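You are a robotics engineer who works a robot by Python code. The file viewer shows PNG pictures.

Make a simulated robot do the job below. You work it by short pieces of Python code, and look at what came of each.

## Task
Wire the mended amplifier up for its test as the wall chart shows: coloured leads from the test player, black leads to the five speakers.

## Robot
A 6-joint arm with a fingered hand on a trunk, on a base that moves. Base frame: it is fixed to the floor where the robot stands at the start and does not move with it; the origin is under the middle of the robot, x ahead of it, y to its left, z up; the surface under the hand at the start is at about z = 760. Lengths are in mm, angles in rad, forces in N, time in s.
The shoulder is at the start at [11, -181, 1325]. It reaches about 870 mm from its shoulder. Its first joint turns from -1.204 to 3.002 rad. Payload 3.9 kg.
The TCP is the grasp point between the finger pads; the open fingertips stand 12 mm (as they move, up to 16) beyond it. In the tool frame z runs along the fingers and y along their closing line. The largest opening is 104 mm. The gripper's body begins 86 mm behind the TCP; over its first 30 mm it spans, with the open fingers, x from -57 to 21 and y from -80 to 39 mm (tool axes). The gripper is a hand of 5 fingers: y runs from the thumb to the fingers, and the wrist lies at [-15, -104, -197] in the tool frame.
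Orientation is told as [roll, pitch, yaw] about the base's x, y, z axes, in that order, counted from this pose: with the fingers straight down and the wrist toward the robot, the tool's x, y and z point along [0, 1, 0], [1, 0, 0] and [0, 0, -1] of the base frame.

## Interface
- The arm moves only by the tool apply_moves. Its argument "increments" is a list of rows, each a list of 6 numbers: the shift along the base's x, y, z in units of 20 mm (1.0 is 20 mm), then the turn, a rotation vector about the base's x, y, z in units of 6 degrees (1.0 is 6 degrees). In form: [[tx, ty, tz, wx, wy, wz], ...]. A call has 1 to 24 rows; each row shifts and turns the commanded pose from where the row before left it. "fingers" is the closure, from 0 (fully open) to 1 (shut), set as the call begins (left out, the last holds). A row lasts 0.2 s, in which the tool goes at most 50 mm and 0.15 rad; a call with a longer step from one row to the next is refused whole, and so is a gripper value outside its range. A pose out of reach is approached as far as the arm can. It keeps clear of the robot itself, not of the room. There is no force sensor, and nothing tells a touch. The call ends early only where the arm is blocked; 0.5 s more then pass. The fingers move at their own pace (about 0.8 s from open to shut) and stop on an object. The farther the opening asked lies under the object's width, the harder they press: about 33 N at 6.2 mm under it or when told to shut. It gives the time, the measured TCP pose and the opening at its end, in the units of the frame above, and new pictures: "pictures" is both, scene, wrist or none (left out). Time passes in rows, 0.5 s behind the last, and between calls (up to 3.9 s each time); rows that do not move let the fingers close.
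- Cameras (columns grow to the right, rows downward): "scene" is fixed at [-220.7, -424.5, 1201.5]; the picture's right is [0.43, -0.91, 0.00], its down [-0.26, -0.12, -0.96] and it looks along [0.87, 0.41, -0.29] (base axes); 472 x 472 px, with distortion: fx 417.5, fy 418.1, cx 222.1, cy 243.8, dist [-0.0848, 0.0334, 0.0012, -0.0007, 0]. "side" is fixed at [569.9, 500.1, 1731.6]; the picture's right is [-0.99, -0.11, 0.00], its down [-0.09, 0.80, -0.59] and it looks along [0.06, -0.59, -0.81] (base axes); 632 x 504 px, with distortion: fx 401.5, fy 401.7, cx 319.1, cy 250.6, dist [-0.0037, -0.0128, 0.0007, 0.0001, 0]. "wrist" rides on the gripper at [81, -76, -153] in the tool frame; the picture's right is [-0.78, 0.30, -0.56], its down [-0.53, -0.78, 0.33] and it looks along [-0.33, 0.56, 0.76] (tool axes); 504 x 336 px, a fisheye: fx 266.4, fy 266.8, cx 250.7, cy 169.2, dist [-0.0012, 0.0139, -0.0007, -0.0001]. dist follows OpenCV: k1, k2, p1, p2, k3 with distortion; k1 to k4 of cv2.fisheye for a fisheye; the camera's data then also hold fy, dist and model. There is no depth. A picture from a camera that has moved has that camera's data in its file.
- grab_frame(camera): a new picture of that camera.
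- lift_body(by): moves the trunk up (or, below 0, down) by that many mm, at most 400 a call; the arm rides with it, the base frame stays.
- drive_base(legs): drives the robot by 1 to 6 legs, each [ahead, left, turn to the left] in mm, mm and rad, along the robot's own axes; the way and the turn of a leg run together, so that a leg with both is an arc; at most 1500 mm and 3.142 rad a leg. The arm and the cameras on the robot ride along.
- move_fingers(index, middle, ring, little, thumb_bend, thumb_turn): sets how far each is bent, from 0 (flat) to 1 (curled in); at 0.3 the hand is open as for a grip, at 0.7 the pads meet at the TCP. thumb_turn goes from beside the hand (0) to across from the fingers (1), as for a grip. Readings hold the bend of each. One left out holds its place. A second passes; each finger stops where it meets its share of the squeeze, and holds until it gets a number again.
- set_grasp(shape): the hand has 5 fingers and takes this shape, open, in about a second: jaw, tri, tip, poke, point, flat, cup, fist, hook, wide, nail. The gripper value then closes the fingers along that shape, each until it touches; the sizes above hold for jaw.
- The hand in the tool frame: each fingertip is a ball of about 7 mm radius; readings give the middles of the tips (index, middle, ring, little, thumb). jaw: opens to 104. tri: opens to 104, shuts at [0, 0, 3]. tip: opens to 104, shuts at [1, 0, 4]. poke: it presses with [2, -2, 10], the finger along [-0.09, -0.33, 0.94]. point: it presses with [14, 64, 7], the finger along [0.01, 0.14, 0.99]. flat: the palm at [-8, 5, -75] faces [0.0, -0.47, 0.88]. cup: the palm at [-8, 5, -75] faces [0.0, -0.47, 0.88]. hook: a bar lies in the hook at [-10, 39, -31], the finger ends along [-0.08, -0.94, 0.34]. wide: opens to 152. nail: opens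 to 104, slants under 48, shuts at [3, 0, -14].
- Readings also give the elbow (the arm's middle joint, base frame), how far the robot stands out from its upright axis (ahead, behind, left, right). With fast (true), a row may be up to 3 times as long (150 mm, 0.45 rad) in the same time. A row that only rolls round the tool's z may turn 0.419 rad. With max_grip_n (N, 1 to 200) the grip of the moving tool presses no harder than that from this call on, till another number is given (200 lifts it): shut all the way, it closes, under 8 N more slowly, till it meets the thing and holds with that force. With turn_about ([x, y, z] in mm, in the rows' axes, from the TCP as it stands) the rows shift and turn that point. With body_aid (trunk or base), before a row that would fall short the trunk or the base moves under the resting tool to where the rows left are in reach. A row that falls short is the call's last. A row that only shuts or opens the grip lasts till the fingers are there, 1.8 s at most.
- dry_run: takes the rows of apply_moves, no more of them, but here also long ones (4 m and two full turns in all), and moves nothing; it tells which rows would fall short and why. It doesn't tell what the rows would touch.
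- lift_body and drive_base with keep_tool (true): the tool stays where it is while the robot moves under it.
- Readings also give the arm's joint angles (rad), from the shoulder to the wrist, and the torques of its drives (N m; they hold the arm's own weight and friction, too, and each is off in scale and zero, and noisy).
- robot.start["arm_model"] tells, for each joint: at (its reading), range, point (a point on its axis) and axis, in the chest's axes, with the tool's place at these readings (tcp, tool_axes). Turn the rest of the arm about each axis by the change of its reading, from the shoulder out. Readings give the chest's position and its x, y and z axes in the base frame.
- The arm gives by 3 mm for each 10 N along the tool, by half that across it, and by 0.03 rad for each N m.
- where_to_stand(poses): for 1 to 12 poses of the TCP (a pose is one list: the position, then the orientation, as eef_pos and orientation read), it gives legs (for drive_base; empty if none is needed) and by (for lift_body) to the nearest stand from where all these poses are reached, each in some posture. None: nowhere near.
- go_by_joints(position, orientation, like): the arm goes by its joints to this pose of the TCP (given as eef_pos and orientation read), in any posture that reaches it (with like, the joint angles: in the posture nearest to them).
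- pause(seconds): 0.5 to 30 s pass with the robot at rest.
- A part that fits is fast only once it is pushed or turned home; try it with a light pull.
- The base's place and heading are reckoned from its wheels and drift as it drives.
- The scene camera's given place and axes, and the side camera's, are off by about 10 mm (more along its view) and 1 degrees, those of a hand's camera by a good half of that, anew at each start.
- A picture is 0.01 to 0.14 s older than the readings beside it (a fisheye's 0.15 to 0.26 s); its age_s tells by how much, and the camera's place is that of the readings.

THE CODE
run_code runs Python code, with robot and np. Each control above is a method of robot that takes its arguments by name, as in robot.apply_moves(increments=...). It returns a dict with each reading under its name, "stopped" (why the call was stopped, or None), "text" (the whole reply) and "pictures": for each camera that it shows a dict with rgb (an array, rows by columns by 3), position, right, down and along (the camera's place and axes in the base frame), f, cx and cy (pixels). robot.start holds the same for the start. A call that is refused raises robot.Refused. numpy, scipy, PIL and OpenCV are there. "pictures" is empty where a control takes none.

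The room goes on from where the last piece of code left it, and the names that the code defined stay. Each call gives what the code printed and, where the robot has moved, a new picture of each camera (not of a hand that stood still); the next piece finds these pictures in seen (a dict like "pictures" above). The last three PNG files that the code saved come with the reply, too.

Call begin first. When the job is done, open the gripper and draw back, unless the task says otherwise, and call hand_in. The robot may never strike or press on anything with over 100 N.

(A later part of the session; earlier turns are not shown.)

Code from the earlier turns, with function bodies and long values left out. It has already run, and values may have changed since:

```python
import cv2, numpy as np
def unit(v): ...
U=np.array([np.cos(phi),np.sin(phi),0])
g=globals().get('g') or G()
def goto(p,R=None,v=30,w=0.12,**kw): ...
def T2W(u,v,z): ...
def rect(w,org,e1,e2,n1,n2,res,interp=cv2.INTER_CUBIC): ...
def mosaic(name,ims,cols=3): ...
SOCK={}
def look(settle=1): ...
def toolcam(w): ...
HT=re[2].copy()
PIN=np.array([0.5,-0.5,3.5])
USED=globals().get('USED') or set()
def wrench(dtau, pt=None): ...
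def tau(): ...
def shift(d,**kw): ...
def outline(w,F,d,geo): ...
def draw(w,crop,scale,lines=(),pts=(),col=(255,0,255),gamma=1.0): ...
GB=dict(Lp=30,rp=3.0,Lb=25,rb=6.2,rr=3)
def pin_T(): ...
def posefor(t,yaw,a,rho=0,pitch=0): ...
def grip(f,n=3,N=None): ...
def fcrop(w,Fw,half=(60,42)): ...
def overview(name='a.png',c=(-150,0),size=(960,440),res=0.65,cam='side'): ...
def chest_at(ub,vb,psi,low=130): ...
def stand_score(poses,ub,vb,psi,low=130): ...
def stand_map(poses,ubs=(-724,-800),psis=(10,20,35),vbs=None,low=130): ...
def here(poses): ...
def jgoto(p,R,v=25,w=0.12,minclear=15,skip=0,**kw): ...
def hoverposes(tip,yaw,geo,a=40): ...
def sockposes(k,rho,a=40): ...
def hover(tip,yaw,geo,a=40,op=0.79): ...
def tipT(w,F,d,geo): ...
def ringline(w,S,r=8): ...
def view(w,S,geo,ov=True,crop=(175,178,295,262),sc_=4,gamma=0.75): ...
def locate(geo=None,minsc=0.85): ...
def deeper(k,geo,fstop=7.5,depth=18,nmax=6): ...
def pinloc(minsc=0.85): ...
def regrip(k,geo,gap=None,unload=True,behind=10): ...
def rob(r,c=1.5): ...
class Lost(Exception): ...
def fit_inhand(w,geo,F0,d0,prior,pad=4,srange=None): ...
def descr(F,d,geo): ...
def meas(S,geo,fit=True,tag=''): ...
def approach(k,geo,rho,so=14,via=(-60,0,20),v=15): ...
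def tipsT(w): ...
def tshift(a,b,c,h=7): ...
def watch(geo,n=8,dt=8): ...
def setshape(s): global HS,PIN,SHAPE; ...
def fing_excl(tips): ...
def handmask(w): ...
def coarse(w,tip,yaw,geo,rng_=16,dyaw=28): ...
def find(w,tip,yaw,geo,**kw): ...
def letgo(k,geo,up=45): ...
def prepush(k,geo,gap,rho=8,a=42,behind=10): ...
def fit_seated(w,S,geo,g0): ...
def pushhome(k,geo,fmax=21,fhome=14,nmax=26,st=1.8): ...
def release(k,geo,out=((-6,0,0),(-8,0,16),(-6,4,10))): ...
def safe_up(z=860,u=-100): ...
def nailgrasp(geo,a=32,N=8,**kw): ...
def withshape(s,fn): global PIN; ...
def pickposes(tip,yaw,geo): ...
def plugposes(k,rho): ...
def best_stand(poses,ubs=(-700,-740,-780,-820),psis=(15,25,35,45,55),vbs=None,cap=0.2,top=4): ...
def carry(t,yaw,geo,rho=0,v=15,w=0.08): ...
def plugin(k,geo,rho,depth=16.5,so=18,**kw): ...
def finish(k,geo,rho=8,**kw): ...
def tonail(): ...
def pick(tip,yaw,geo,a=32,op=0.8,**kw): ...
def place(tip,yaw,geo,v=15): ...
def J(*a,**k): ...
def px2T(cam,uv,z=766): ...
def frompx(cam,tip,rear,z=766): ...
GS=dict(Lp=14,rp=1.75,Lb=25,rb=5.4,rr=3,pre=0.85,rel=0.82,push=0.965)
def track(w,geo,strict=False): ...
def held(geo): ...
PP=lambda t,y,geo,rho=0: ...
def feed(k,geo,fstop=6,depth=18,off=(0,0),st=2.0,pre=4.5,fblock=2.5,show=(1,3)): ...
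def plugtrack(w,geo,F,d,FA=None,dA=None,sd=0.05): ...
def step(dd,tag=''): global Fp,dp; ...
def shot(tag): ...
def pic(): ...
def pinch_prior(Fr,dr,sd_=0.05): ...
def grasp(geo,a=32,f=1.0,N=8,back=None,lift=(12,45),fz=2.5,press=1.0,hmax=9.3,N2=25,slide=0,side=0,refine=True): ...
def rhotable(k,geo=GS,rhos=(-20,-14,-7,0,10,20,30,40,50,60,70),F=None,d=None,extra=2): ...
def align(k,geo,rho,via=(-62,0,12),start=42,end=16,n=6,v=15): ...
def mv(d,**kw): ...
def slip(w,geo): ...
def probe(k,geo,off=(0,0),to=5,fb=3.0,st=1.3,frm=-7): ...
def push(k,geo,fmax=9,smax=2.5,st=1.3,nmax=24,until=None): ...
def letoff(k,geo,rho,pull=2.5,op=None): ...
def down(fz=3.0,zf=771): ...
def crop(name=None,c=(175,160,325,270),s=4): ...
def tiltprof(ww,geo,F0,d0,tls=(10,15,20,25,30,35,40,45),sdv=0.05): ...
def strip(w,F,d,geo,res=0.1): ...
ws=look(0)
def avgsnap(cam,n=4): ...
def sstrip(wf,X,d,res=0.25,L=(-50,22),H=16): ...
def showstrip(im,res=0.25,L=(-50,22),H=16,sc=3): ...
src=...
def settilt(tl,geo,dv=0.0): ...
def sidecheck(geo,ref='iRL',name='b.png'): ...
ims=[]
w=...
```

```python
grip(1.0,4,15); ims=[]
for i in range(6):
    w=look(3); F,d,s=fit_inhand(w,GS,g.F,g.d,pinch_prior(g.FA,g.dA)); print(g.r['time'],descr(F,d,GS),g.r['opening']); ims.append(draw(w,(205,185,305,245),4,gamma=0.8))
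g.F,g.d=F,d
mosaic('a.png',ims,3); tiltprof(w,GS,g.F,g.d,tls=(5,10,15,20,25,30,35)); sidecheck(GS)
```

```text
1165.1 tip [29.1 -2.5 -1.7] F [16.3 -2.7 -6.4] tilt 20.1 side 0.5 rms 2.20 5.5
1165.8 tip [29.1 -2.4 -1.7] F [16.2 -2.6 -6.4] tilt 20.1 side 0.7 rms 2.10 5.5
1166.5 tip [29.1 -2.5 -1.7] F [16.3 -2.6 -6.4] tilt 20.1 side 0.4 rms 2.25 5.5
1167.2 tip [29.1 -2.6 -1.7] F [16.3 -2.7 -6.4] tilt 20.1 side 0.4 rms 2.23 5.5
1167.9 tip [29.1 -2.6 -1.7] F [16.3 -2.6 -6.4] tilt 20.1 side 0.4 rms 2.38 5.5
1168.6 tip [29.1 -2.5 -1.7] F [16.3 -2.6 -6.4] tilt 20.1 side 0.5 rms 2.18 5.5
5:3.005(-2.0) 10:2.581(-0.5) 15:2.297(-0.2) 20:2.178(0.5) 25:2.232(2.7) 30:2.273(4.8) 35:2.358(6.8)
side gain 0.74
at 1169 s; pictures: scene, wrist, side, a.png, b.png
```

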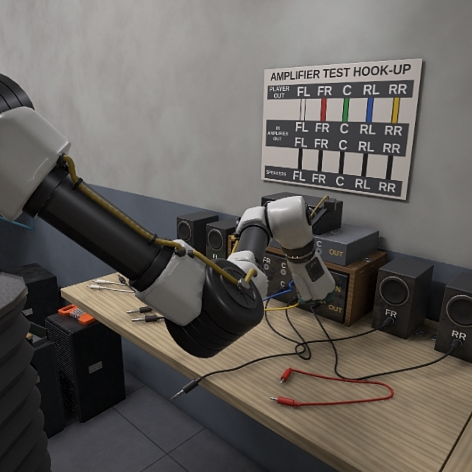

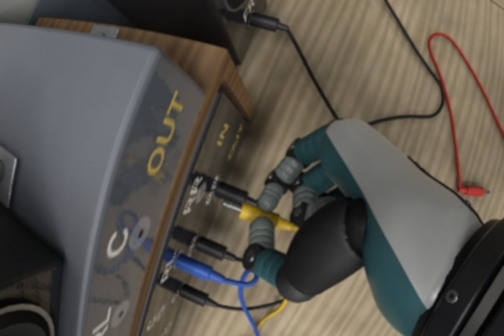

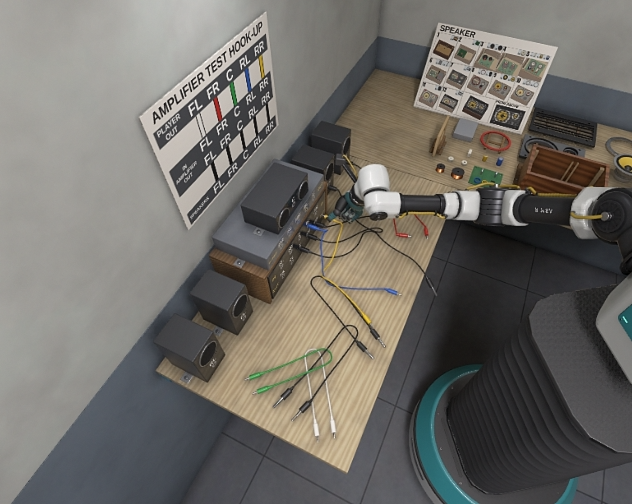

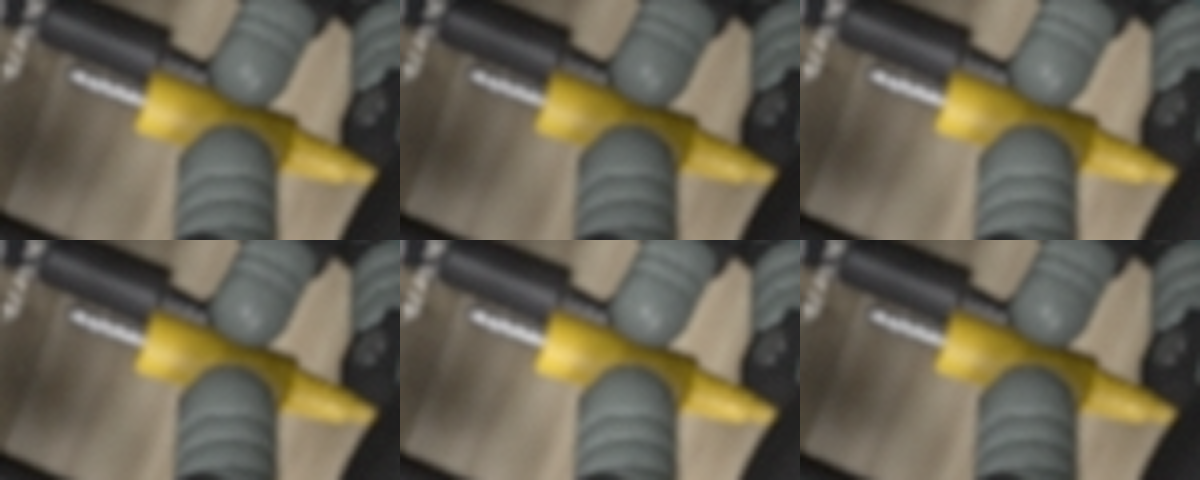

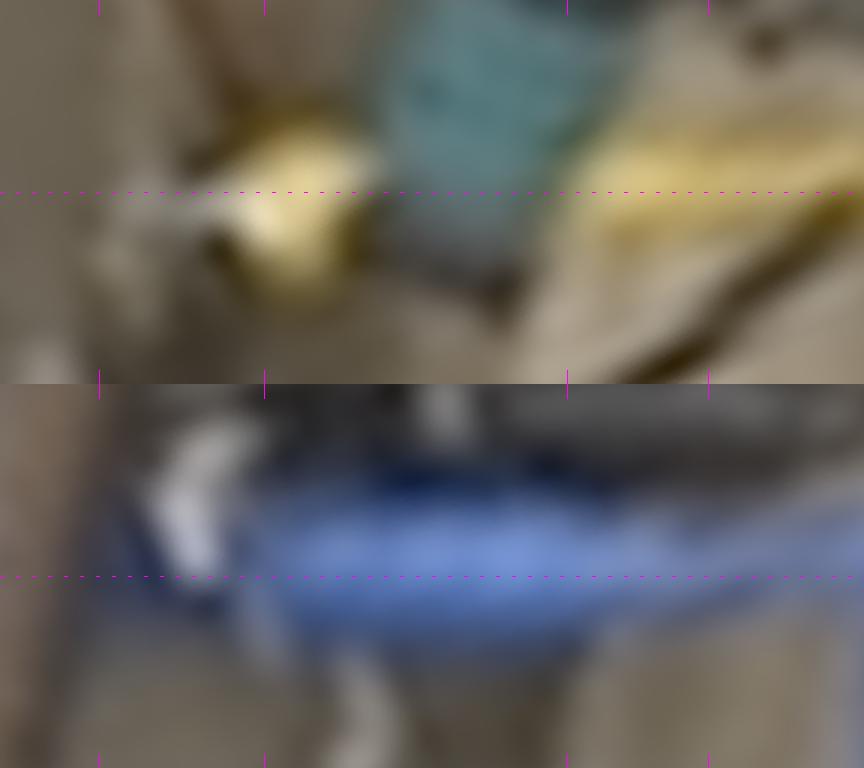

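```python
settilt(24,GS,dv=1.4)
shift((-20,0,0),n=2)
est=align('iRR',GS,38,via=None,start=32,n=4)
sidecheck(GS)
```

```text
set tip [27.9 -1.   1.3] F [15.4 -1.5 -4.2] tilt 23.9 side 2.3 rms 2.29
 rings 4 tip [27.8 -1.5  0.8] F [15.3 -1.5 -4.7] tilt 24.0 side -0.1 rms 1.51 | rel [-37.2   0.1   0.3] ang [2.3 1.4]
  rings 3 rel [-31.8   0.2   0.8] est [-31.8   0.2   0.8] bias [ 1.2 -0.9 -0.2] tip [27.7 -1.6  0.8] F [15.2 -1.5 -4.8] tilt 24.0 side -0.3 rms 1.42
  rings 3 rel [-28.1  -0.4   0.5] est [-27.9  -0.2   0.3] bias [ 1.  -1.3 -0.5] 
  rings 3 rel [-24.5  -0.2   1.1] est [-24.1  -0.1   0.4] bias [ 0.8 -1.6 -0.1] tip [27.8 -1.9  0.7] F [15.3 -1.6 -4.9] tilt 24.0 side -1.4 rms 1.59
  rings 1 rel [-20.2  -0.5  -1.4] est [-20.1  -0.1  -0.3] bias [ 0.9 -1.9 -0.3] 
  rings 1 rel [-15.8  -0.2  -2.5] est [-16.1  -0.2  -0.6] bias [ 0.5 -1.9 -0.4] tip [28.  -0.9  0.9] F [15.5 -1.1 -4.7] tilt 24.0 side 0.7 rms 1.85
ang [-0.5 -0.4]
side gain 0.78
at 1176 s; pictures: scene, wrist, side, a.png, b.png
```

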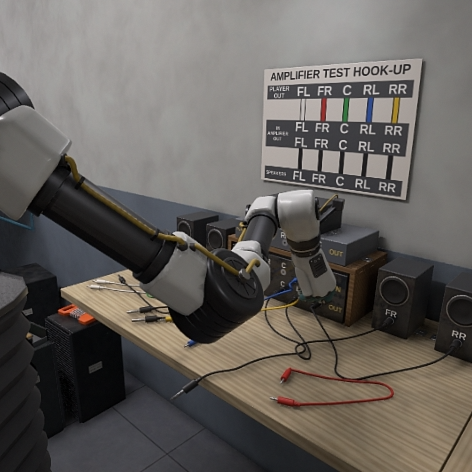

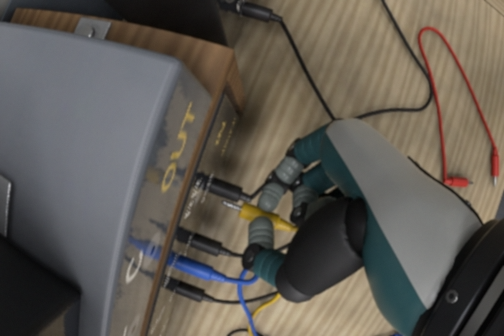

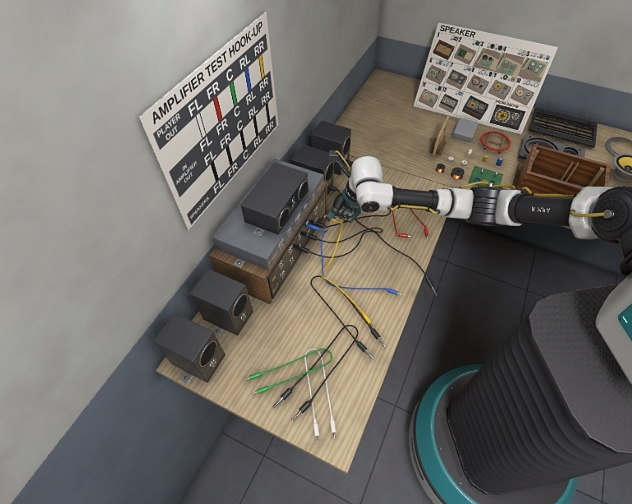

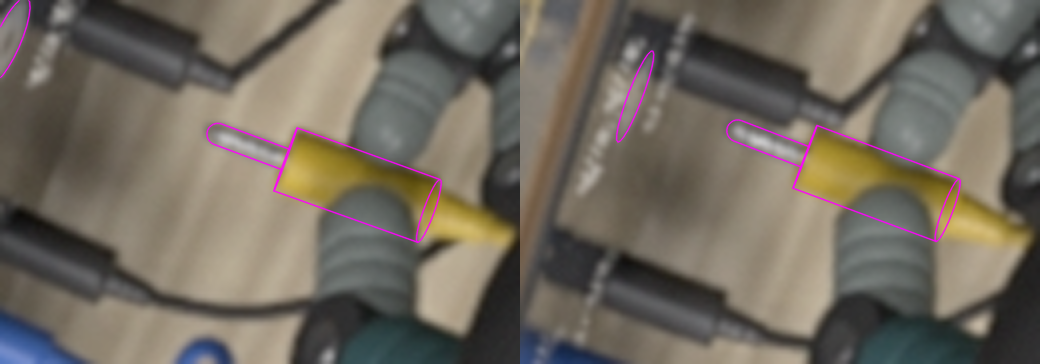

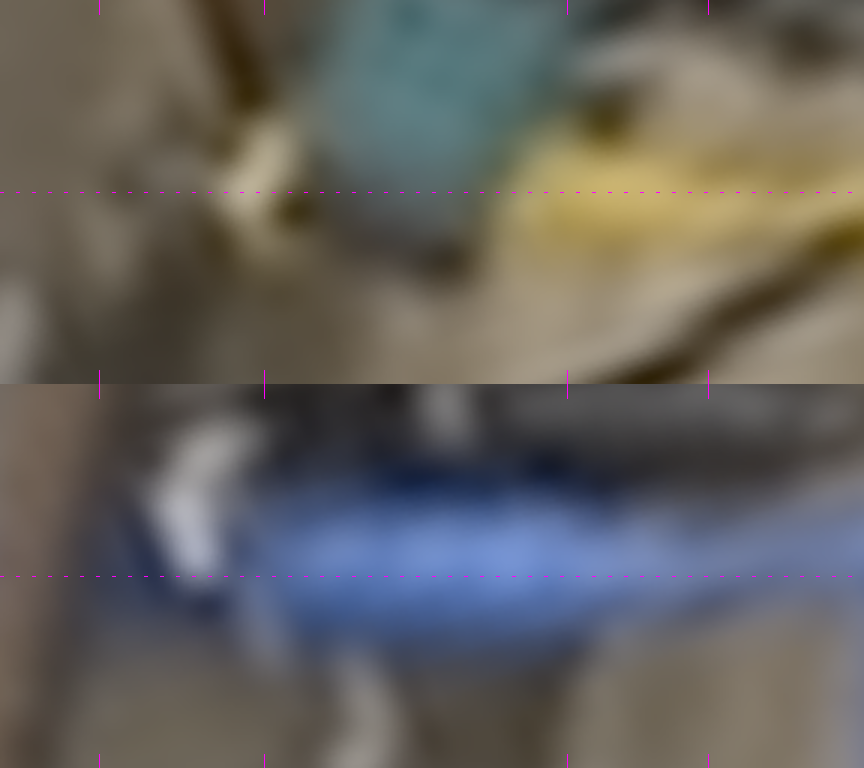

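```python
res=probe('iRR',GS,off=(0,-0.5),to=4.5)
```

```text
-5.7:-0.2|0.0,2 -4.4:-0.5|0.0,2 -3.1:0.3|0.0,2 -1.8:-0.3|0.0,2 -0.5:0.2|0.0,2 0.8:-0.2|0.0,0 2.1:0.9|0.1,0 3.4:1.8|0.3,-1 4.7:2.9|0.8,-0 in
at 1182 s; pictures: scene, wrist, side, b.png
```

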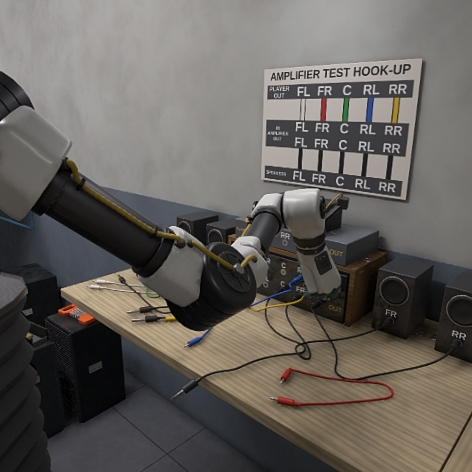

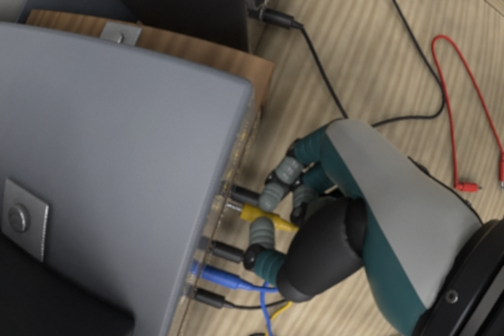

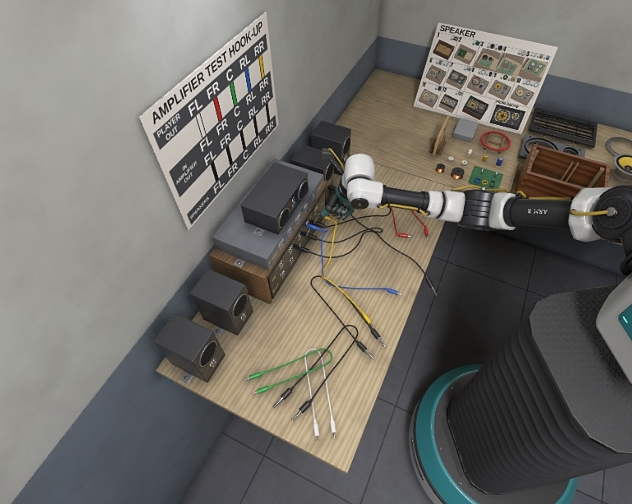

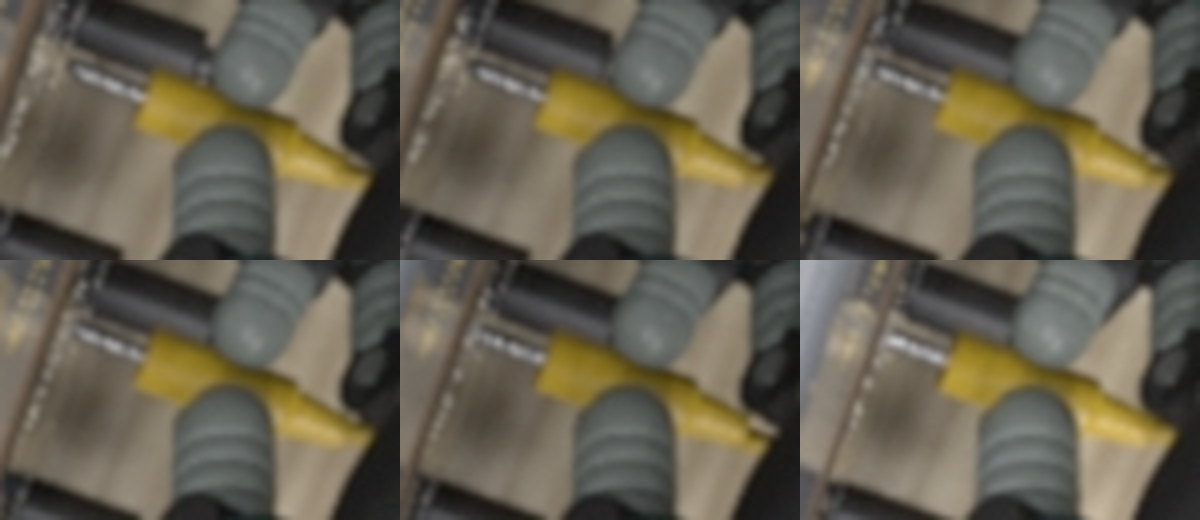

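```python
grip(1.0,3,25)
dep,Fz=push('iRR',GS,fmax=7.5,smax=2.2,nmax=6)
```

```text
6.0>4.1:3.4|1.8,2 7.3>3.5:5.7|1.9,3 8.6>4.0:7.3|1.9,-0 9.9>6.4:4.3|2.2,-2 11.2>6.6:5.5|2.1,-3 12.5>6.8:8.0|2.2,0
F [-8.   2.5  2.1] dep [6.8 0.3 0.2]
at 1186 s; pictures: scene, wrist, side, b.png
```

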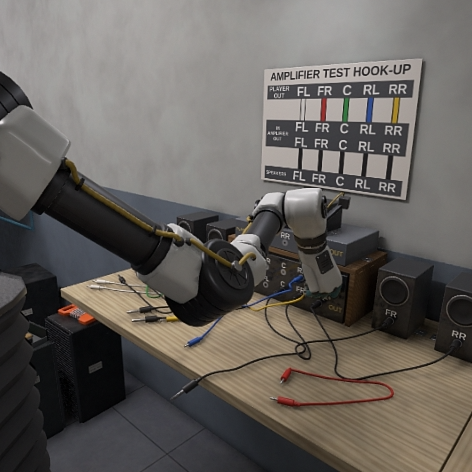

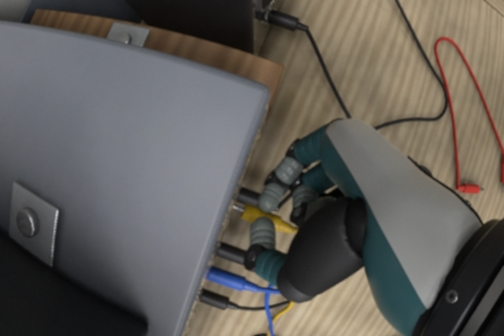

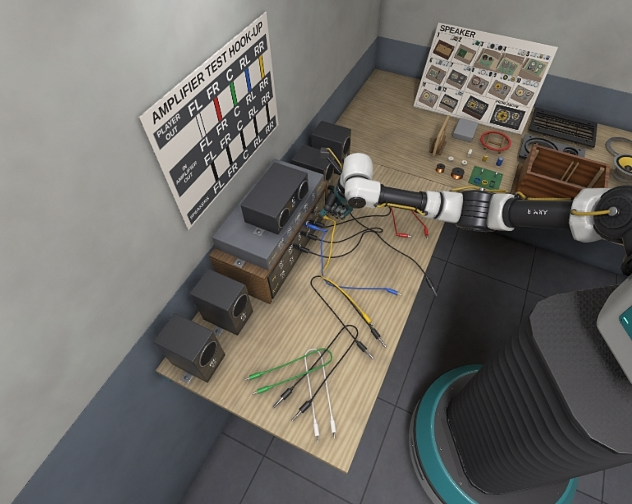

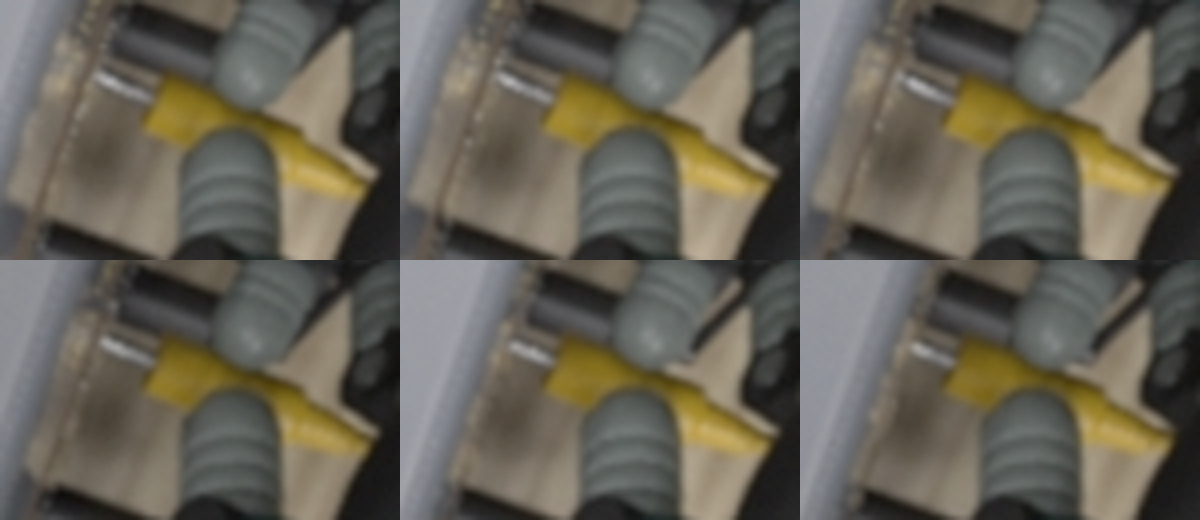

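```python
dep,Fz=push('iRR',GS,fmax=18,smax=6.5,nmax=14,until=17)
print((pin_T()-SOCK['iRR']+g.bias).round(1))
```

```text
13.8>6.7:9.5|2.3,-1 15.1>6.8:12.4|2.4,1 16.4>7.2:14.0|2.7,1 17.7>6.4:13.5|4.0,1 19.0>8.0:14.9|4.2,-1 20.3>9.4:14.5|6.0,-1 21.6>6.6:15.1|9.2,1
F [-15.1  -0.    2.2] dep [ 6.6 -1.2  0.9]
[-13.6  -4.3   2.6]
at 1189 s; pictures: scene, wrist, side, b.png
```

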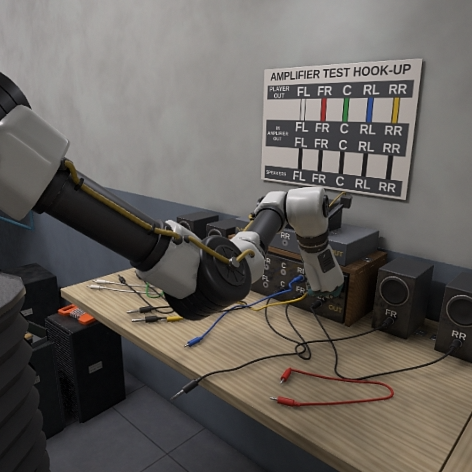

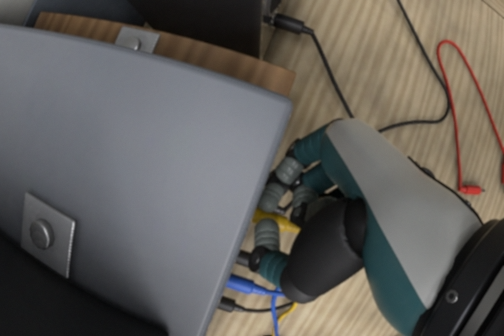

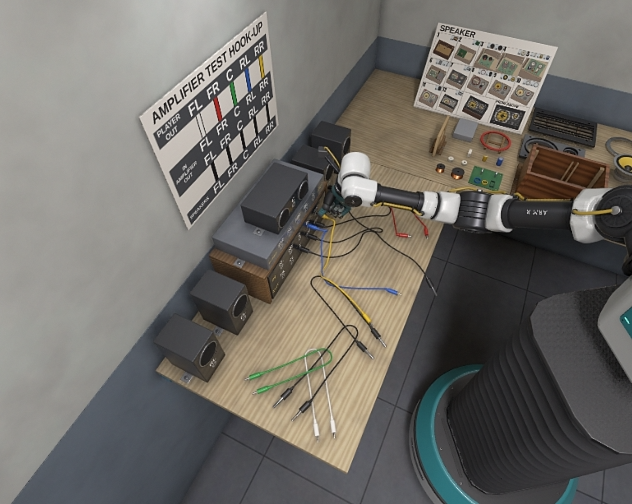

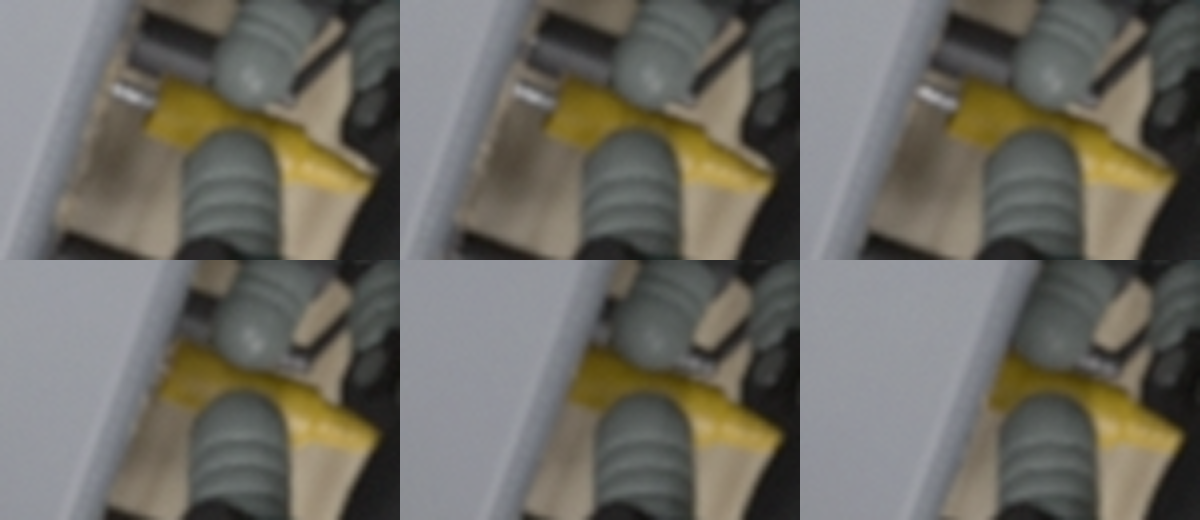

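```python
src='''
def push2(k,fmax=19.5,umax=-8.5,st=1.2,nmax=10):
    S=SOCK[k]; log=[]; ims=[]
    for it in range(nmax):
        mv((st,0,0)); Fz=wrench(tau()-g.t0); e=pin_T()-S+g.bias; log.append('%.1f:%.1f'%(e[0],-Fz[0])); ims.append(draw(look(0),(225,185,325,250),4,gamma=0.8))
        if -Fz[0]>fmax or e[0]>umax: break
    print(' '.join(log),Fz.round(1)); mosaic('b.png',ims[-6:])
'''
open('lib31.py','a').write(src); exec(src)
push2('iRR',nmax=6)
```

```text
-15.1:16.5 -14.6:17.2 -11.9:17.2 -10.4:18.7 -10.4:16.9 -6.6:12.6 [-12.6   0.1   1.8]
at 1192 s; pictures: scene, wrist, side, b.png
```

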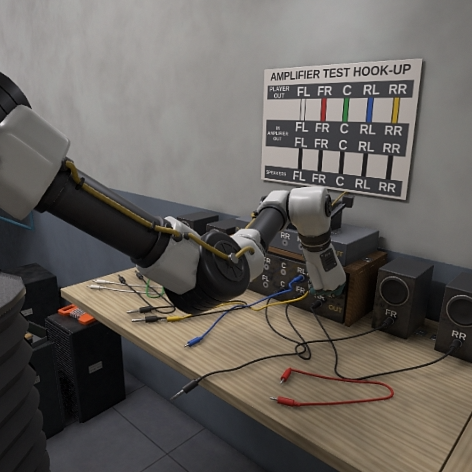

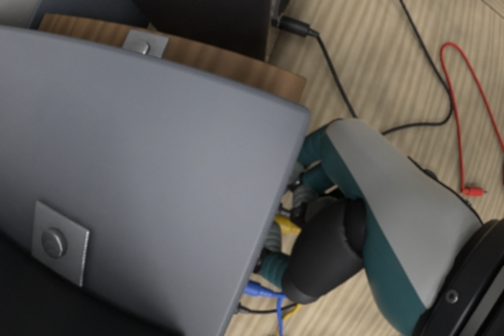

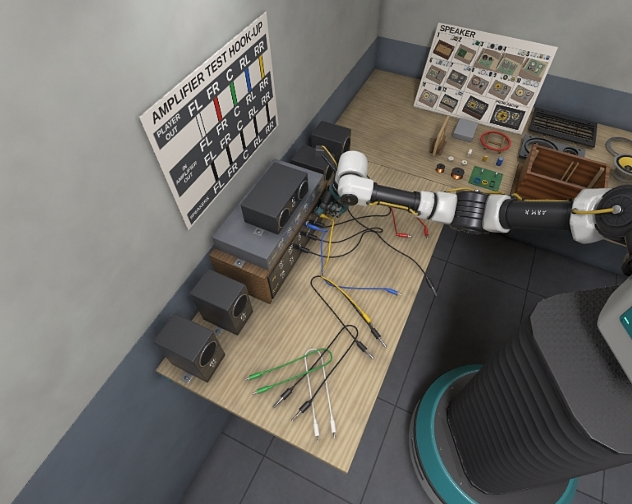

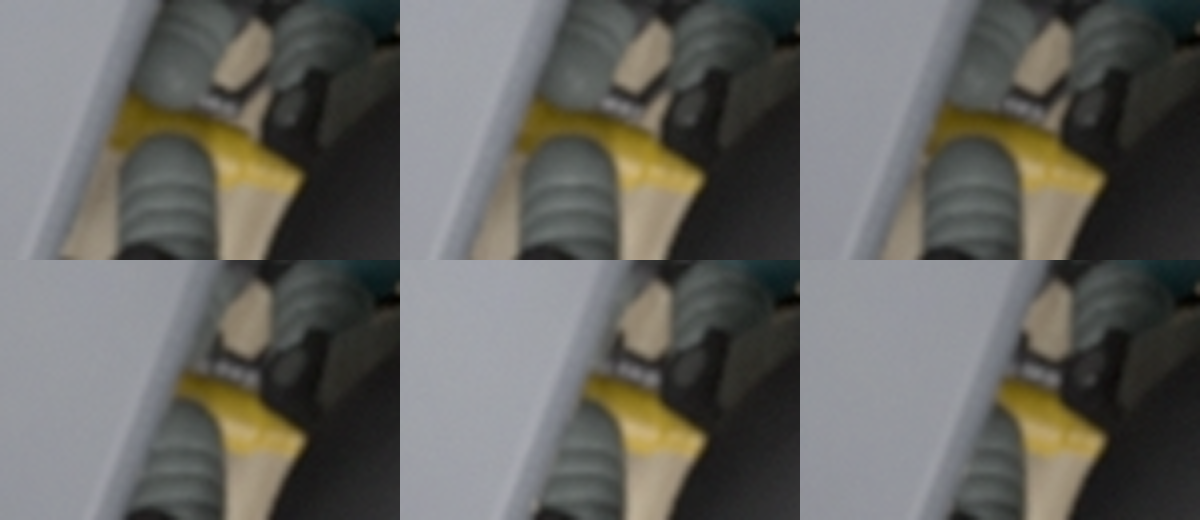

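```python
push2('iRR',nmax=2,umax=-4.5,fmax=16)
gp=letoff('iRR',GS,38)
```

```text
-6.4:16.7 [-16.7   0.3   3. ]
pull ['-2.9', '-1.1', '2.2', '1.8', '5.5'] final gap [0.9 0.6 0.6] rings 1 cost 1.45
at 1200 s; pictures: scene, wrist, side, b.png, a.png
```

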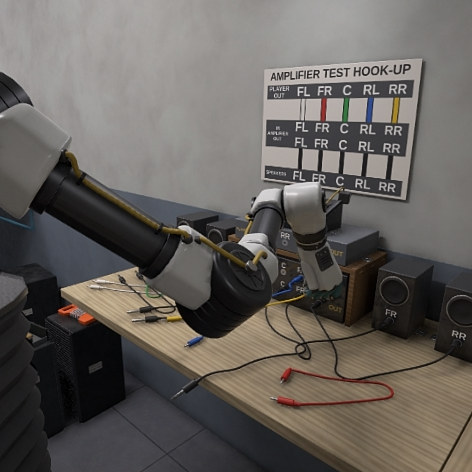

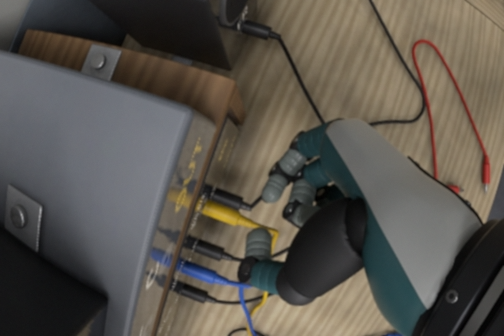

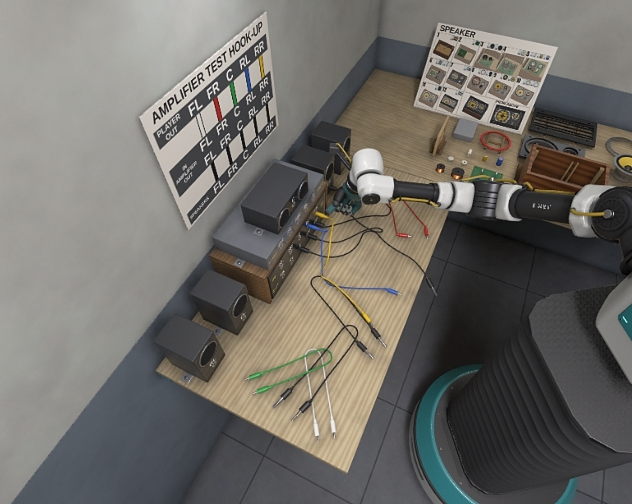

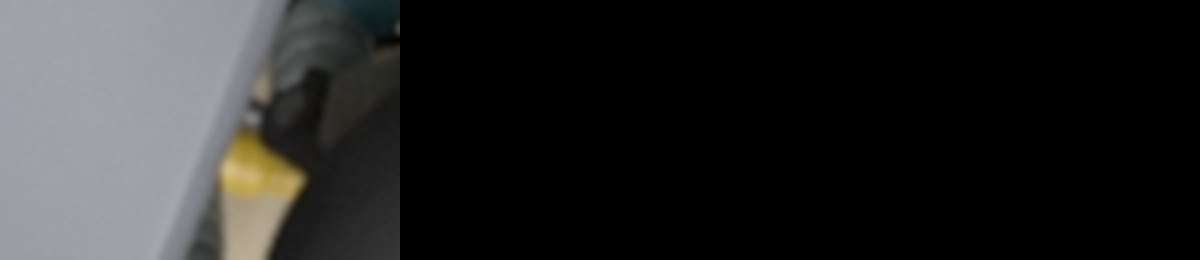

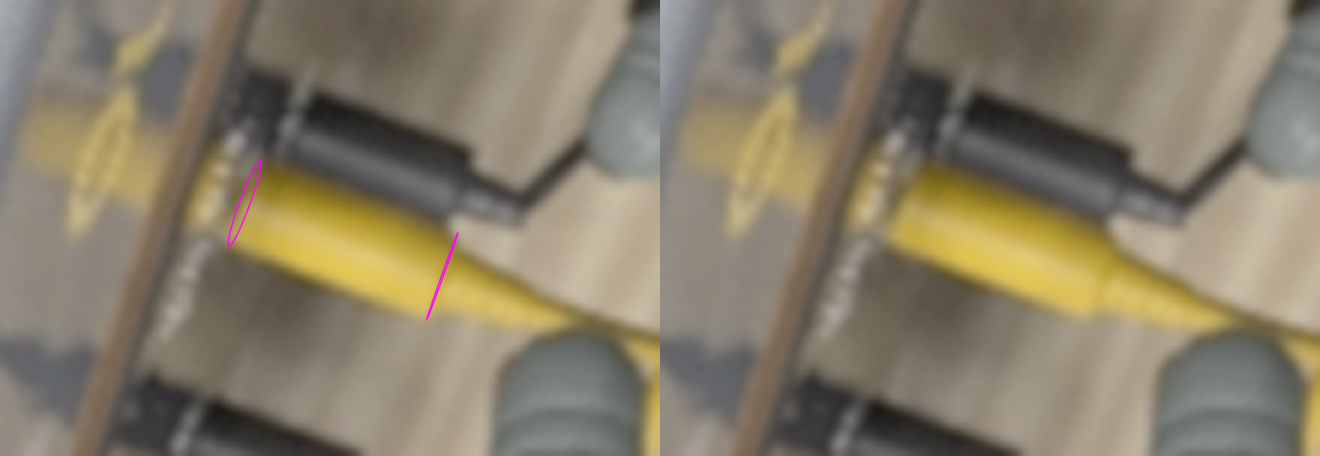

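```python
src='''
def gaps(keys,name='a.png',w=None):
    w=locate(None) if w is None else w; ims=[]; out={}
    for k in keys:
        S=SOCK[k]; geo=GS if k[0] in 'ip' else GB; gp=fit_seated(w,S,geo,0); out[k]=round(float(gp[0]),1)
        cr=fcrop(w,T2W(*(S+[-12,0,0])),(40,30)); ims.append(draw(w,cr,5,gamma=0.7))
    print('gaps',out,'rings',w['nr']); mosaic(name,ims,min(4,len(ims))); return out
'''
open('lib31.py','a').write(src); exec(src)
shift((-22,-8,14),n=3); goto(*posefor((-75,-72,868),0,30,25),v=10)
gaps(['iRL','iRR','oRR','oFR'])
shift((10,-5,0)); gaps(['iRL','iRR','oRR','oFR'],'b.png')
```

```text
gaps {'iRL': -0.4, 'iRR': 0.8, 'oRR': 13.7, 'oFR': -1.3} rings 5
gaps {'iRL': -0.1, 'iRR': 1.2, 'oRR': 3.1, 'oFR': -2.4} rings 4
at 1204 s; pictures: scene, wrist, side, a.png, b.png
```

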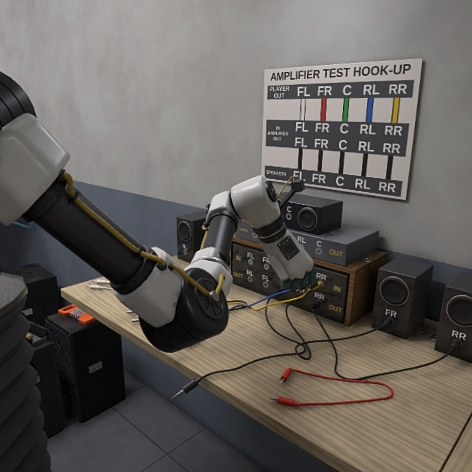

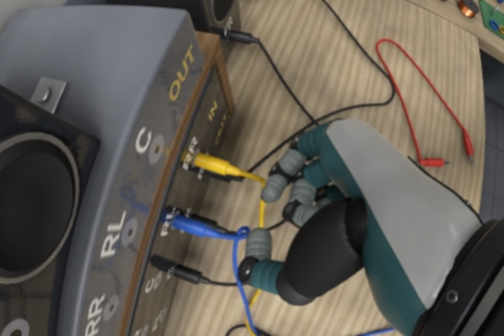

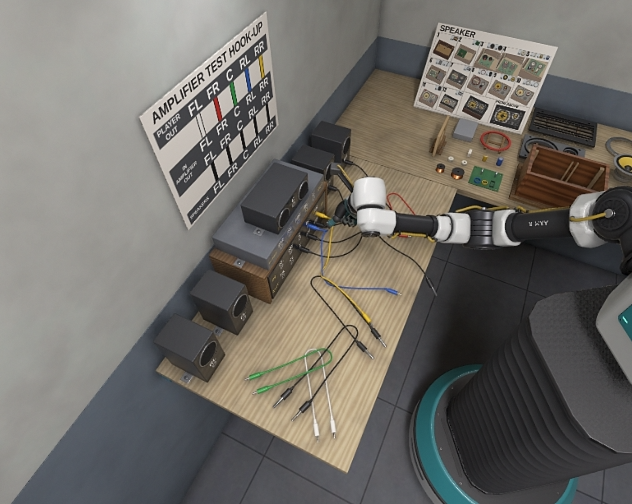

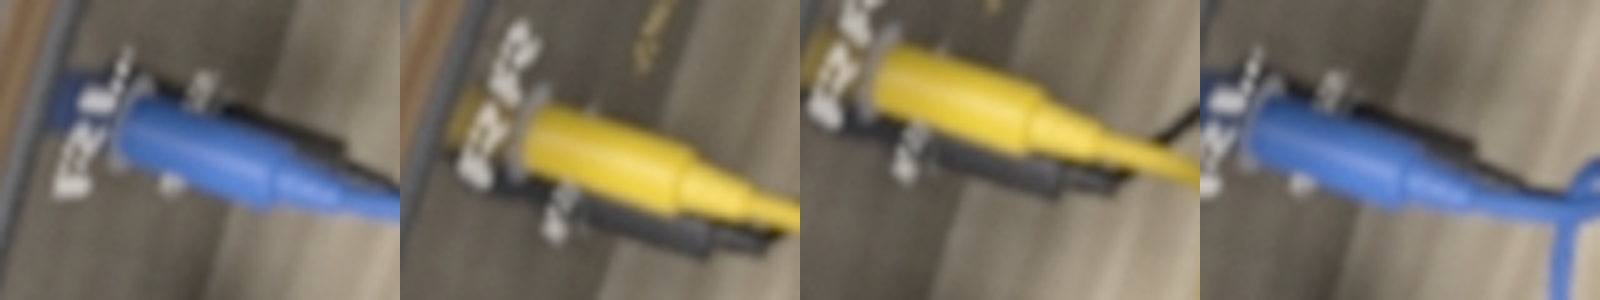

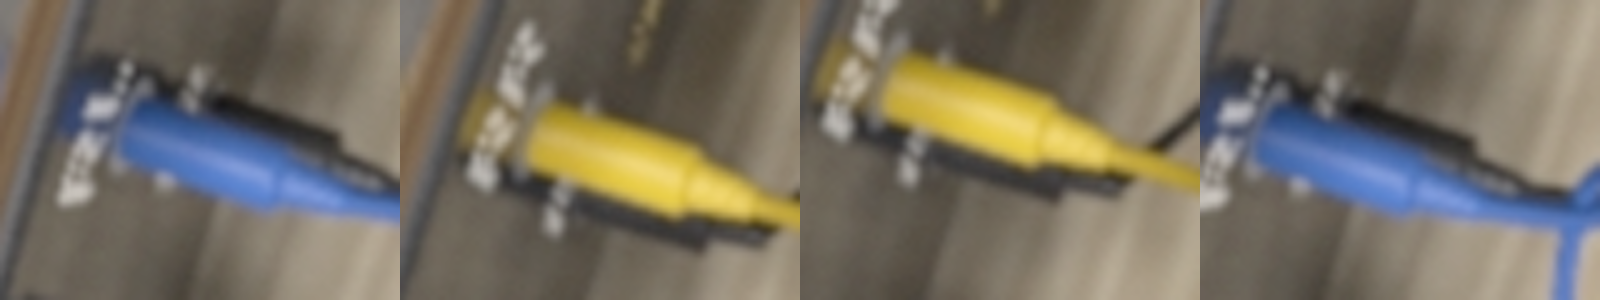

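```python
src='''
def seatstrip(w,k,res=0.06,L=(-42,8),H=10):
    X=T2W(*SOCK[k]); v=unit(X-12*U-w['position']); e2=unit(np.cross(v,U)); n1=int((L[1]-L[0])/res)
    im=rect(w,X+U*(L[0]+L[1])/2,-U,e2,n1,int(2*H/res),res); o=np.clip(255*(im/255.)**0.75,0,255).astype(np.uint8); h=o.shape[0]
    for s in (0,-25.2):
        x=int((L[1]-s)/res); cv2.line(o,(x,0),(x,50),(255,0,255),1); cv2.line(o,(x,h-50),(x,h),(255,0,255),1)
    cv2.putText(o,k,(o.shape[1]-70,25),0,0.8,(255,0,255),2); return o
'''
open('lib31.py','a').write(src); exec(src)
ims=[]
for dd in ((8,0,0),(8,-3,0)):
    shift(dd); w=locate(None); print(w['nr']); ims+=[seatstrip(w,'iRL'),seatstrip(w,'iRR')]
mosaic('a.png',[ims[0],ims[2],ims[1],ims[3]],2)
```

```text
4
2
at 1207 s; pictures: scene, wrist, side, a.png
```

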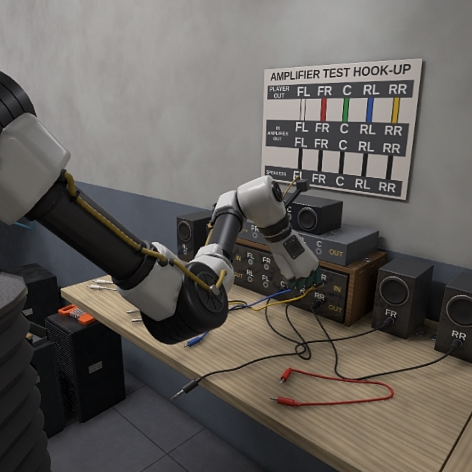

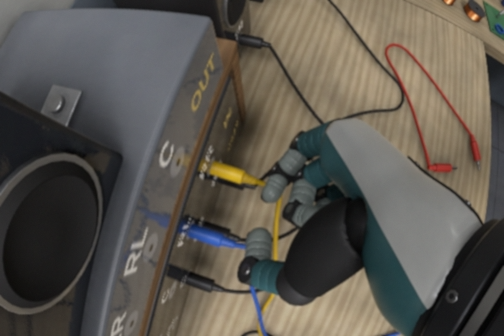

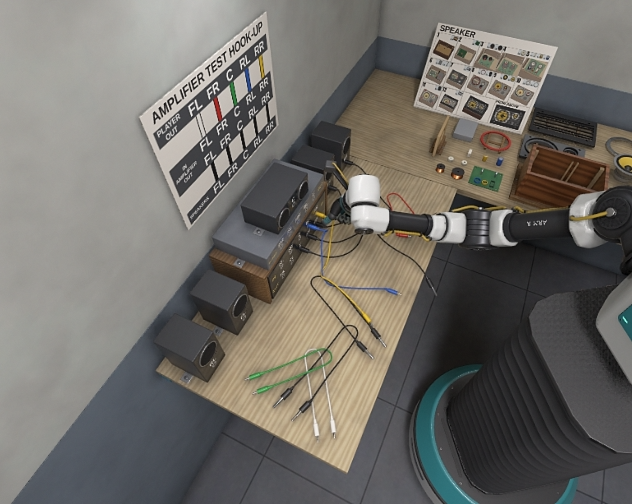

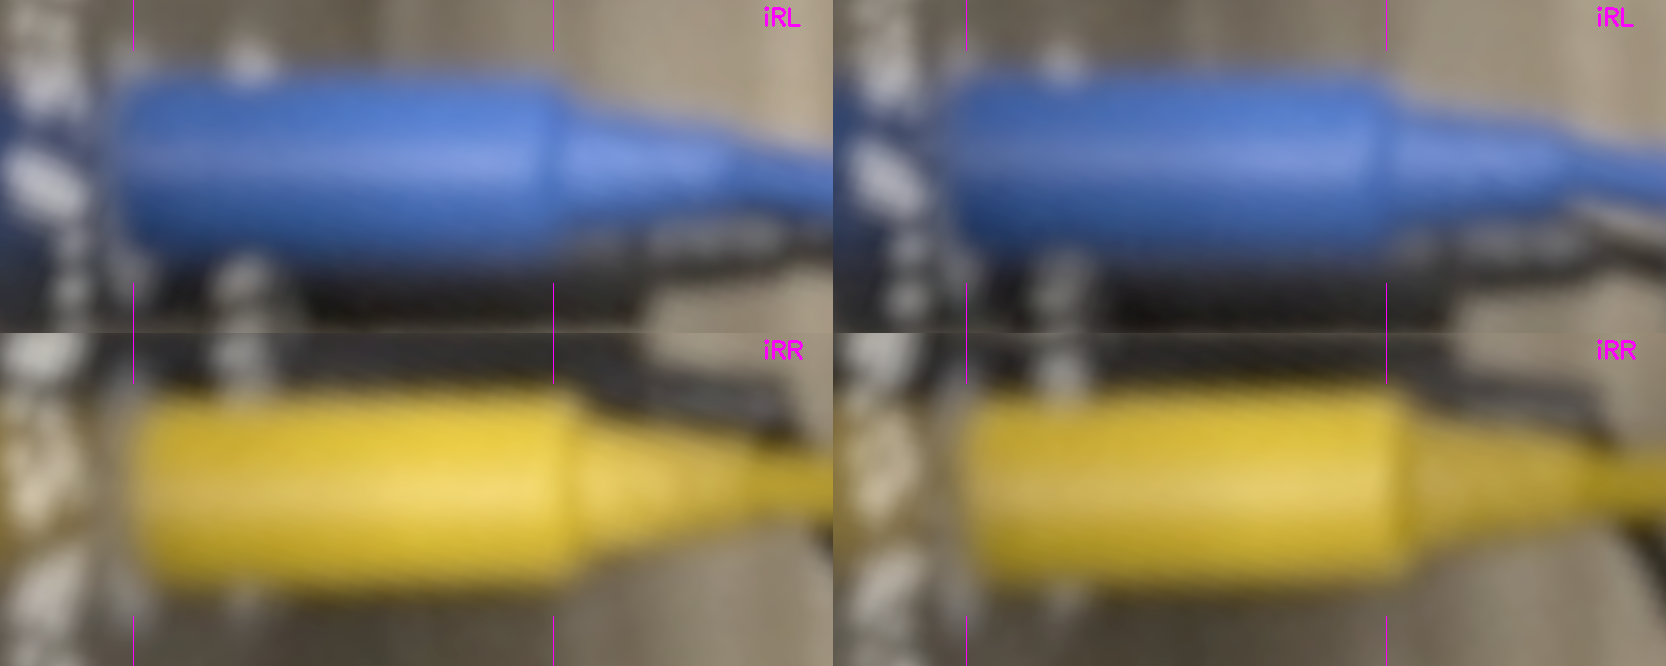

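```python
src='''
def reseat(k,geo,rho,gap=1.0,a=32,back=18,fmax=17,N=25,below=1.0,nmax=14):
    S=SOCK[k]; n=np.array([0,-np.sin(np.radians(rho)),np.cos(np.radians(rho))]); grip(geo['rel'],3,200)
    tgt=S+[-back-gap,0,0]+below*n
    goto(*posefor(tgt+[-22,0,0]+20*n-g.bias,0,a,rho),v=10); w,e=pinloc()
    shift(tgt+[-6,0,0]+12*n-e,n=3); w,e=pinloc(); shift(tgt-e,n=3); w,e=pinloc()
    if np.linalg.norm((tgt-e)[1:])>1.2: shift((tgt-e)*[0,0.7,0.7])
    ims=[draw(look(0),(205,180,315,252),4,gamma=0.8)]; g.t0=tau(); g.est=np.zeros(3)
    grip(0.88,2,10); grip(1.0,4,12); grip(1.0,3,N); print('grip F',wrench(tau()-g.t0).round(1),g.r['fingertips'][0],g.r['fingertips'][4]); ims.append(draw(look(0),(205,180,315,252),4,gamma=0.8))
    log=[]
    for it in range(nmax):
        mv((1.2,0,0)); Fz=wrench(tau()-g.t0); e=pin_T()-S+g.bias; log.append('%.1f:%.1f'%(e[0],-Fz[0]))
        if -Fz[0]>fmax or e[0]>-9: break
    print(' '.join(log),Fz.round(1)); ims.append(draw(look(0),(205,180,315,252),4,gamma=0.8)); mosaic('b.png',ims)
def letoff(k,geo,rho,pull=1.5,op=None,refs=()):
    S=SOCK[k]; USED.add(k); Fz=wrench(tau()-g.t0); log=[]
    mv((min(0,(Fz[0]+4)*0.5),0,0),n=2)
    for it in range(6):
        Fz=wrench(tau()-g.t0); log.append('%.1f'%Fz[0])
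        if Fz[0]>pull: break
        mv((-1.0,0,0))
    mv((1.2,0,0)); grip(op or geo['rel'],4,200); n=np.array([0,-np.sin(np.radians(rho)),np.cos(np.radians(rho))])
    shift(np.array([-5,0,0])+8*n,n=2); shift(np.array([-14,0,0])+8*n,n=2); shift(np.array([-16,0,0])+3*n,n=2)
    w=locate(None); gp=fit_seated(w,S,geo,0); print('pull',log,'final gap',np.round(gp,1),'rings',w['nr'],'cost %.2f'%g.seatcost)
    mosaic('a.png',[seatstrip(w,x) for x in (k,)+tuple(refs)],1); return gp
'''
open('lib31.py','a').write(src); exec(src)
shift((-12,0,8),n=2)
reseat('iRR',GS,36)
```

```text
grip F [-0.9 -1.7 -1.5] [3.7, 9.4, -13.5] [3.3, -10.1, -15.6]
-17.7:3.4 -18.5:5.0 -18.5:6.8 -18.0:8.9 -16.9:11.0 -17.0:12.7 -17.1:12.2 -16.7:16.2 -15.2:17.5 [-17.5  -0.   -0.7]
at 1221 s; pictures: scene, wrist, side, b.png
```

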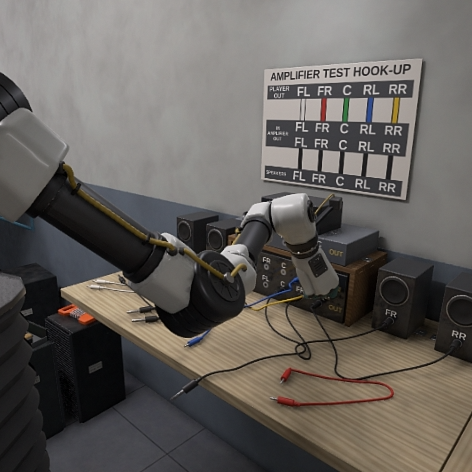

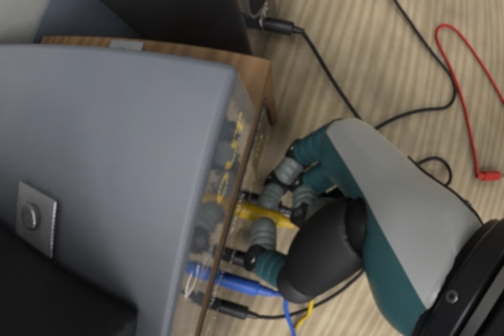

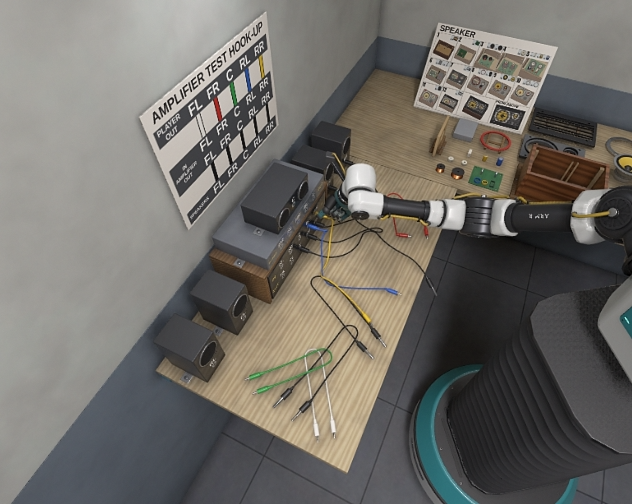

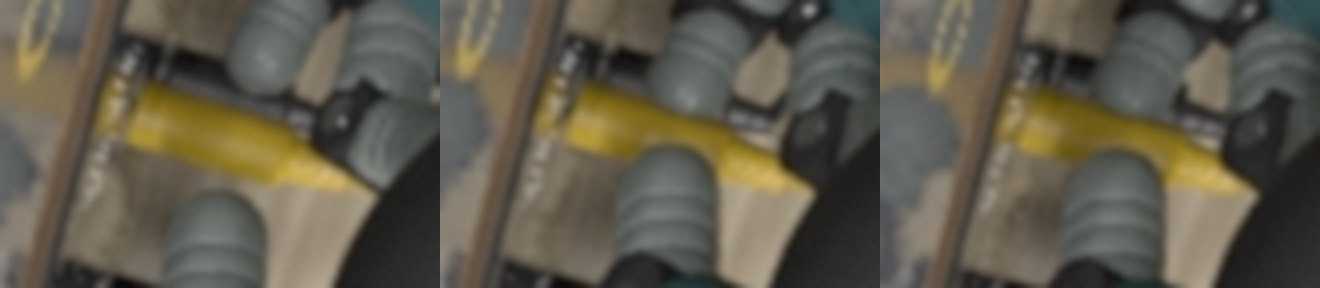

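```python
gp=letoff('iRR',GS,36,pull=-1.5,refs=('iRL',))
```

```text
pull ['-2.3', '-0.0'] final gap [-0.2  0.3  1.1] rings 2 cost 2.01
at 1227 s; pictures: scene, wrist, side, a.png
```

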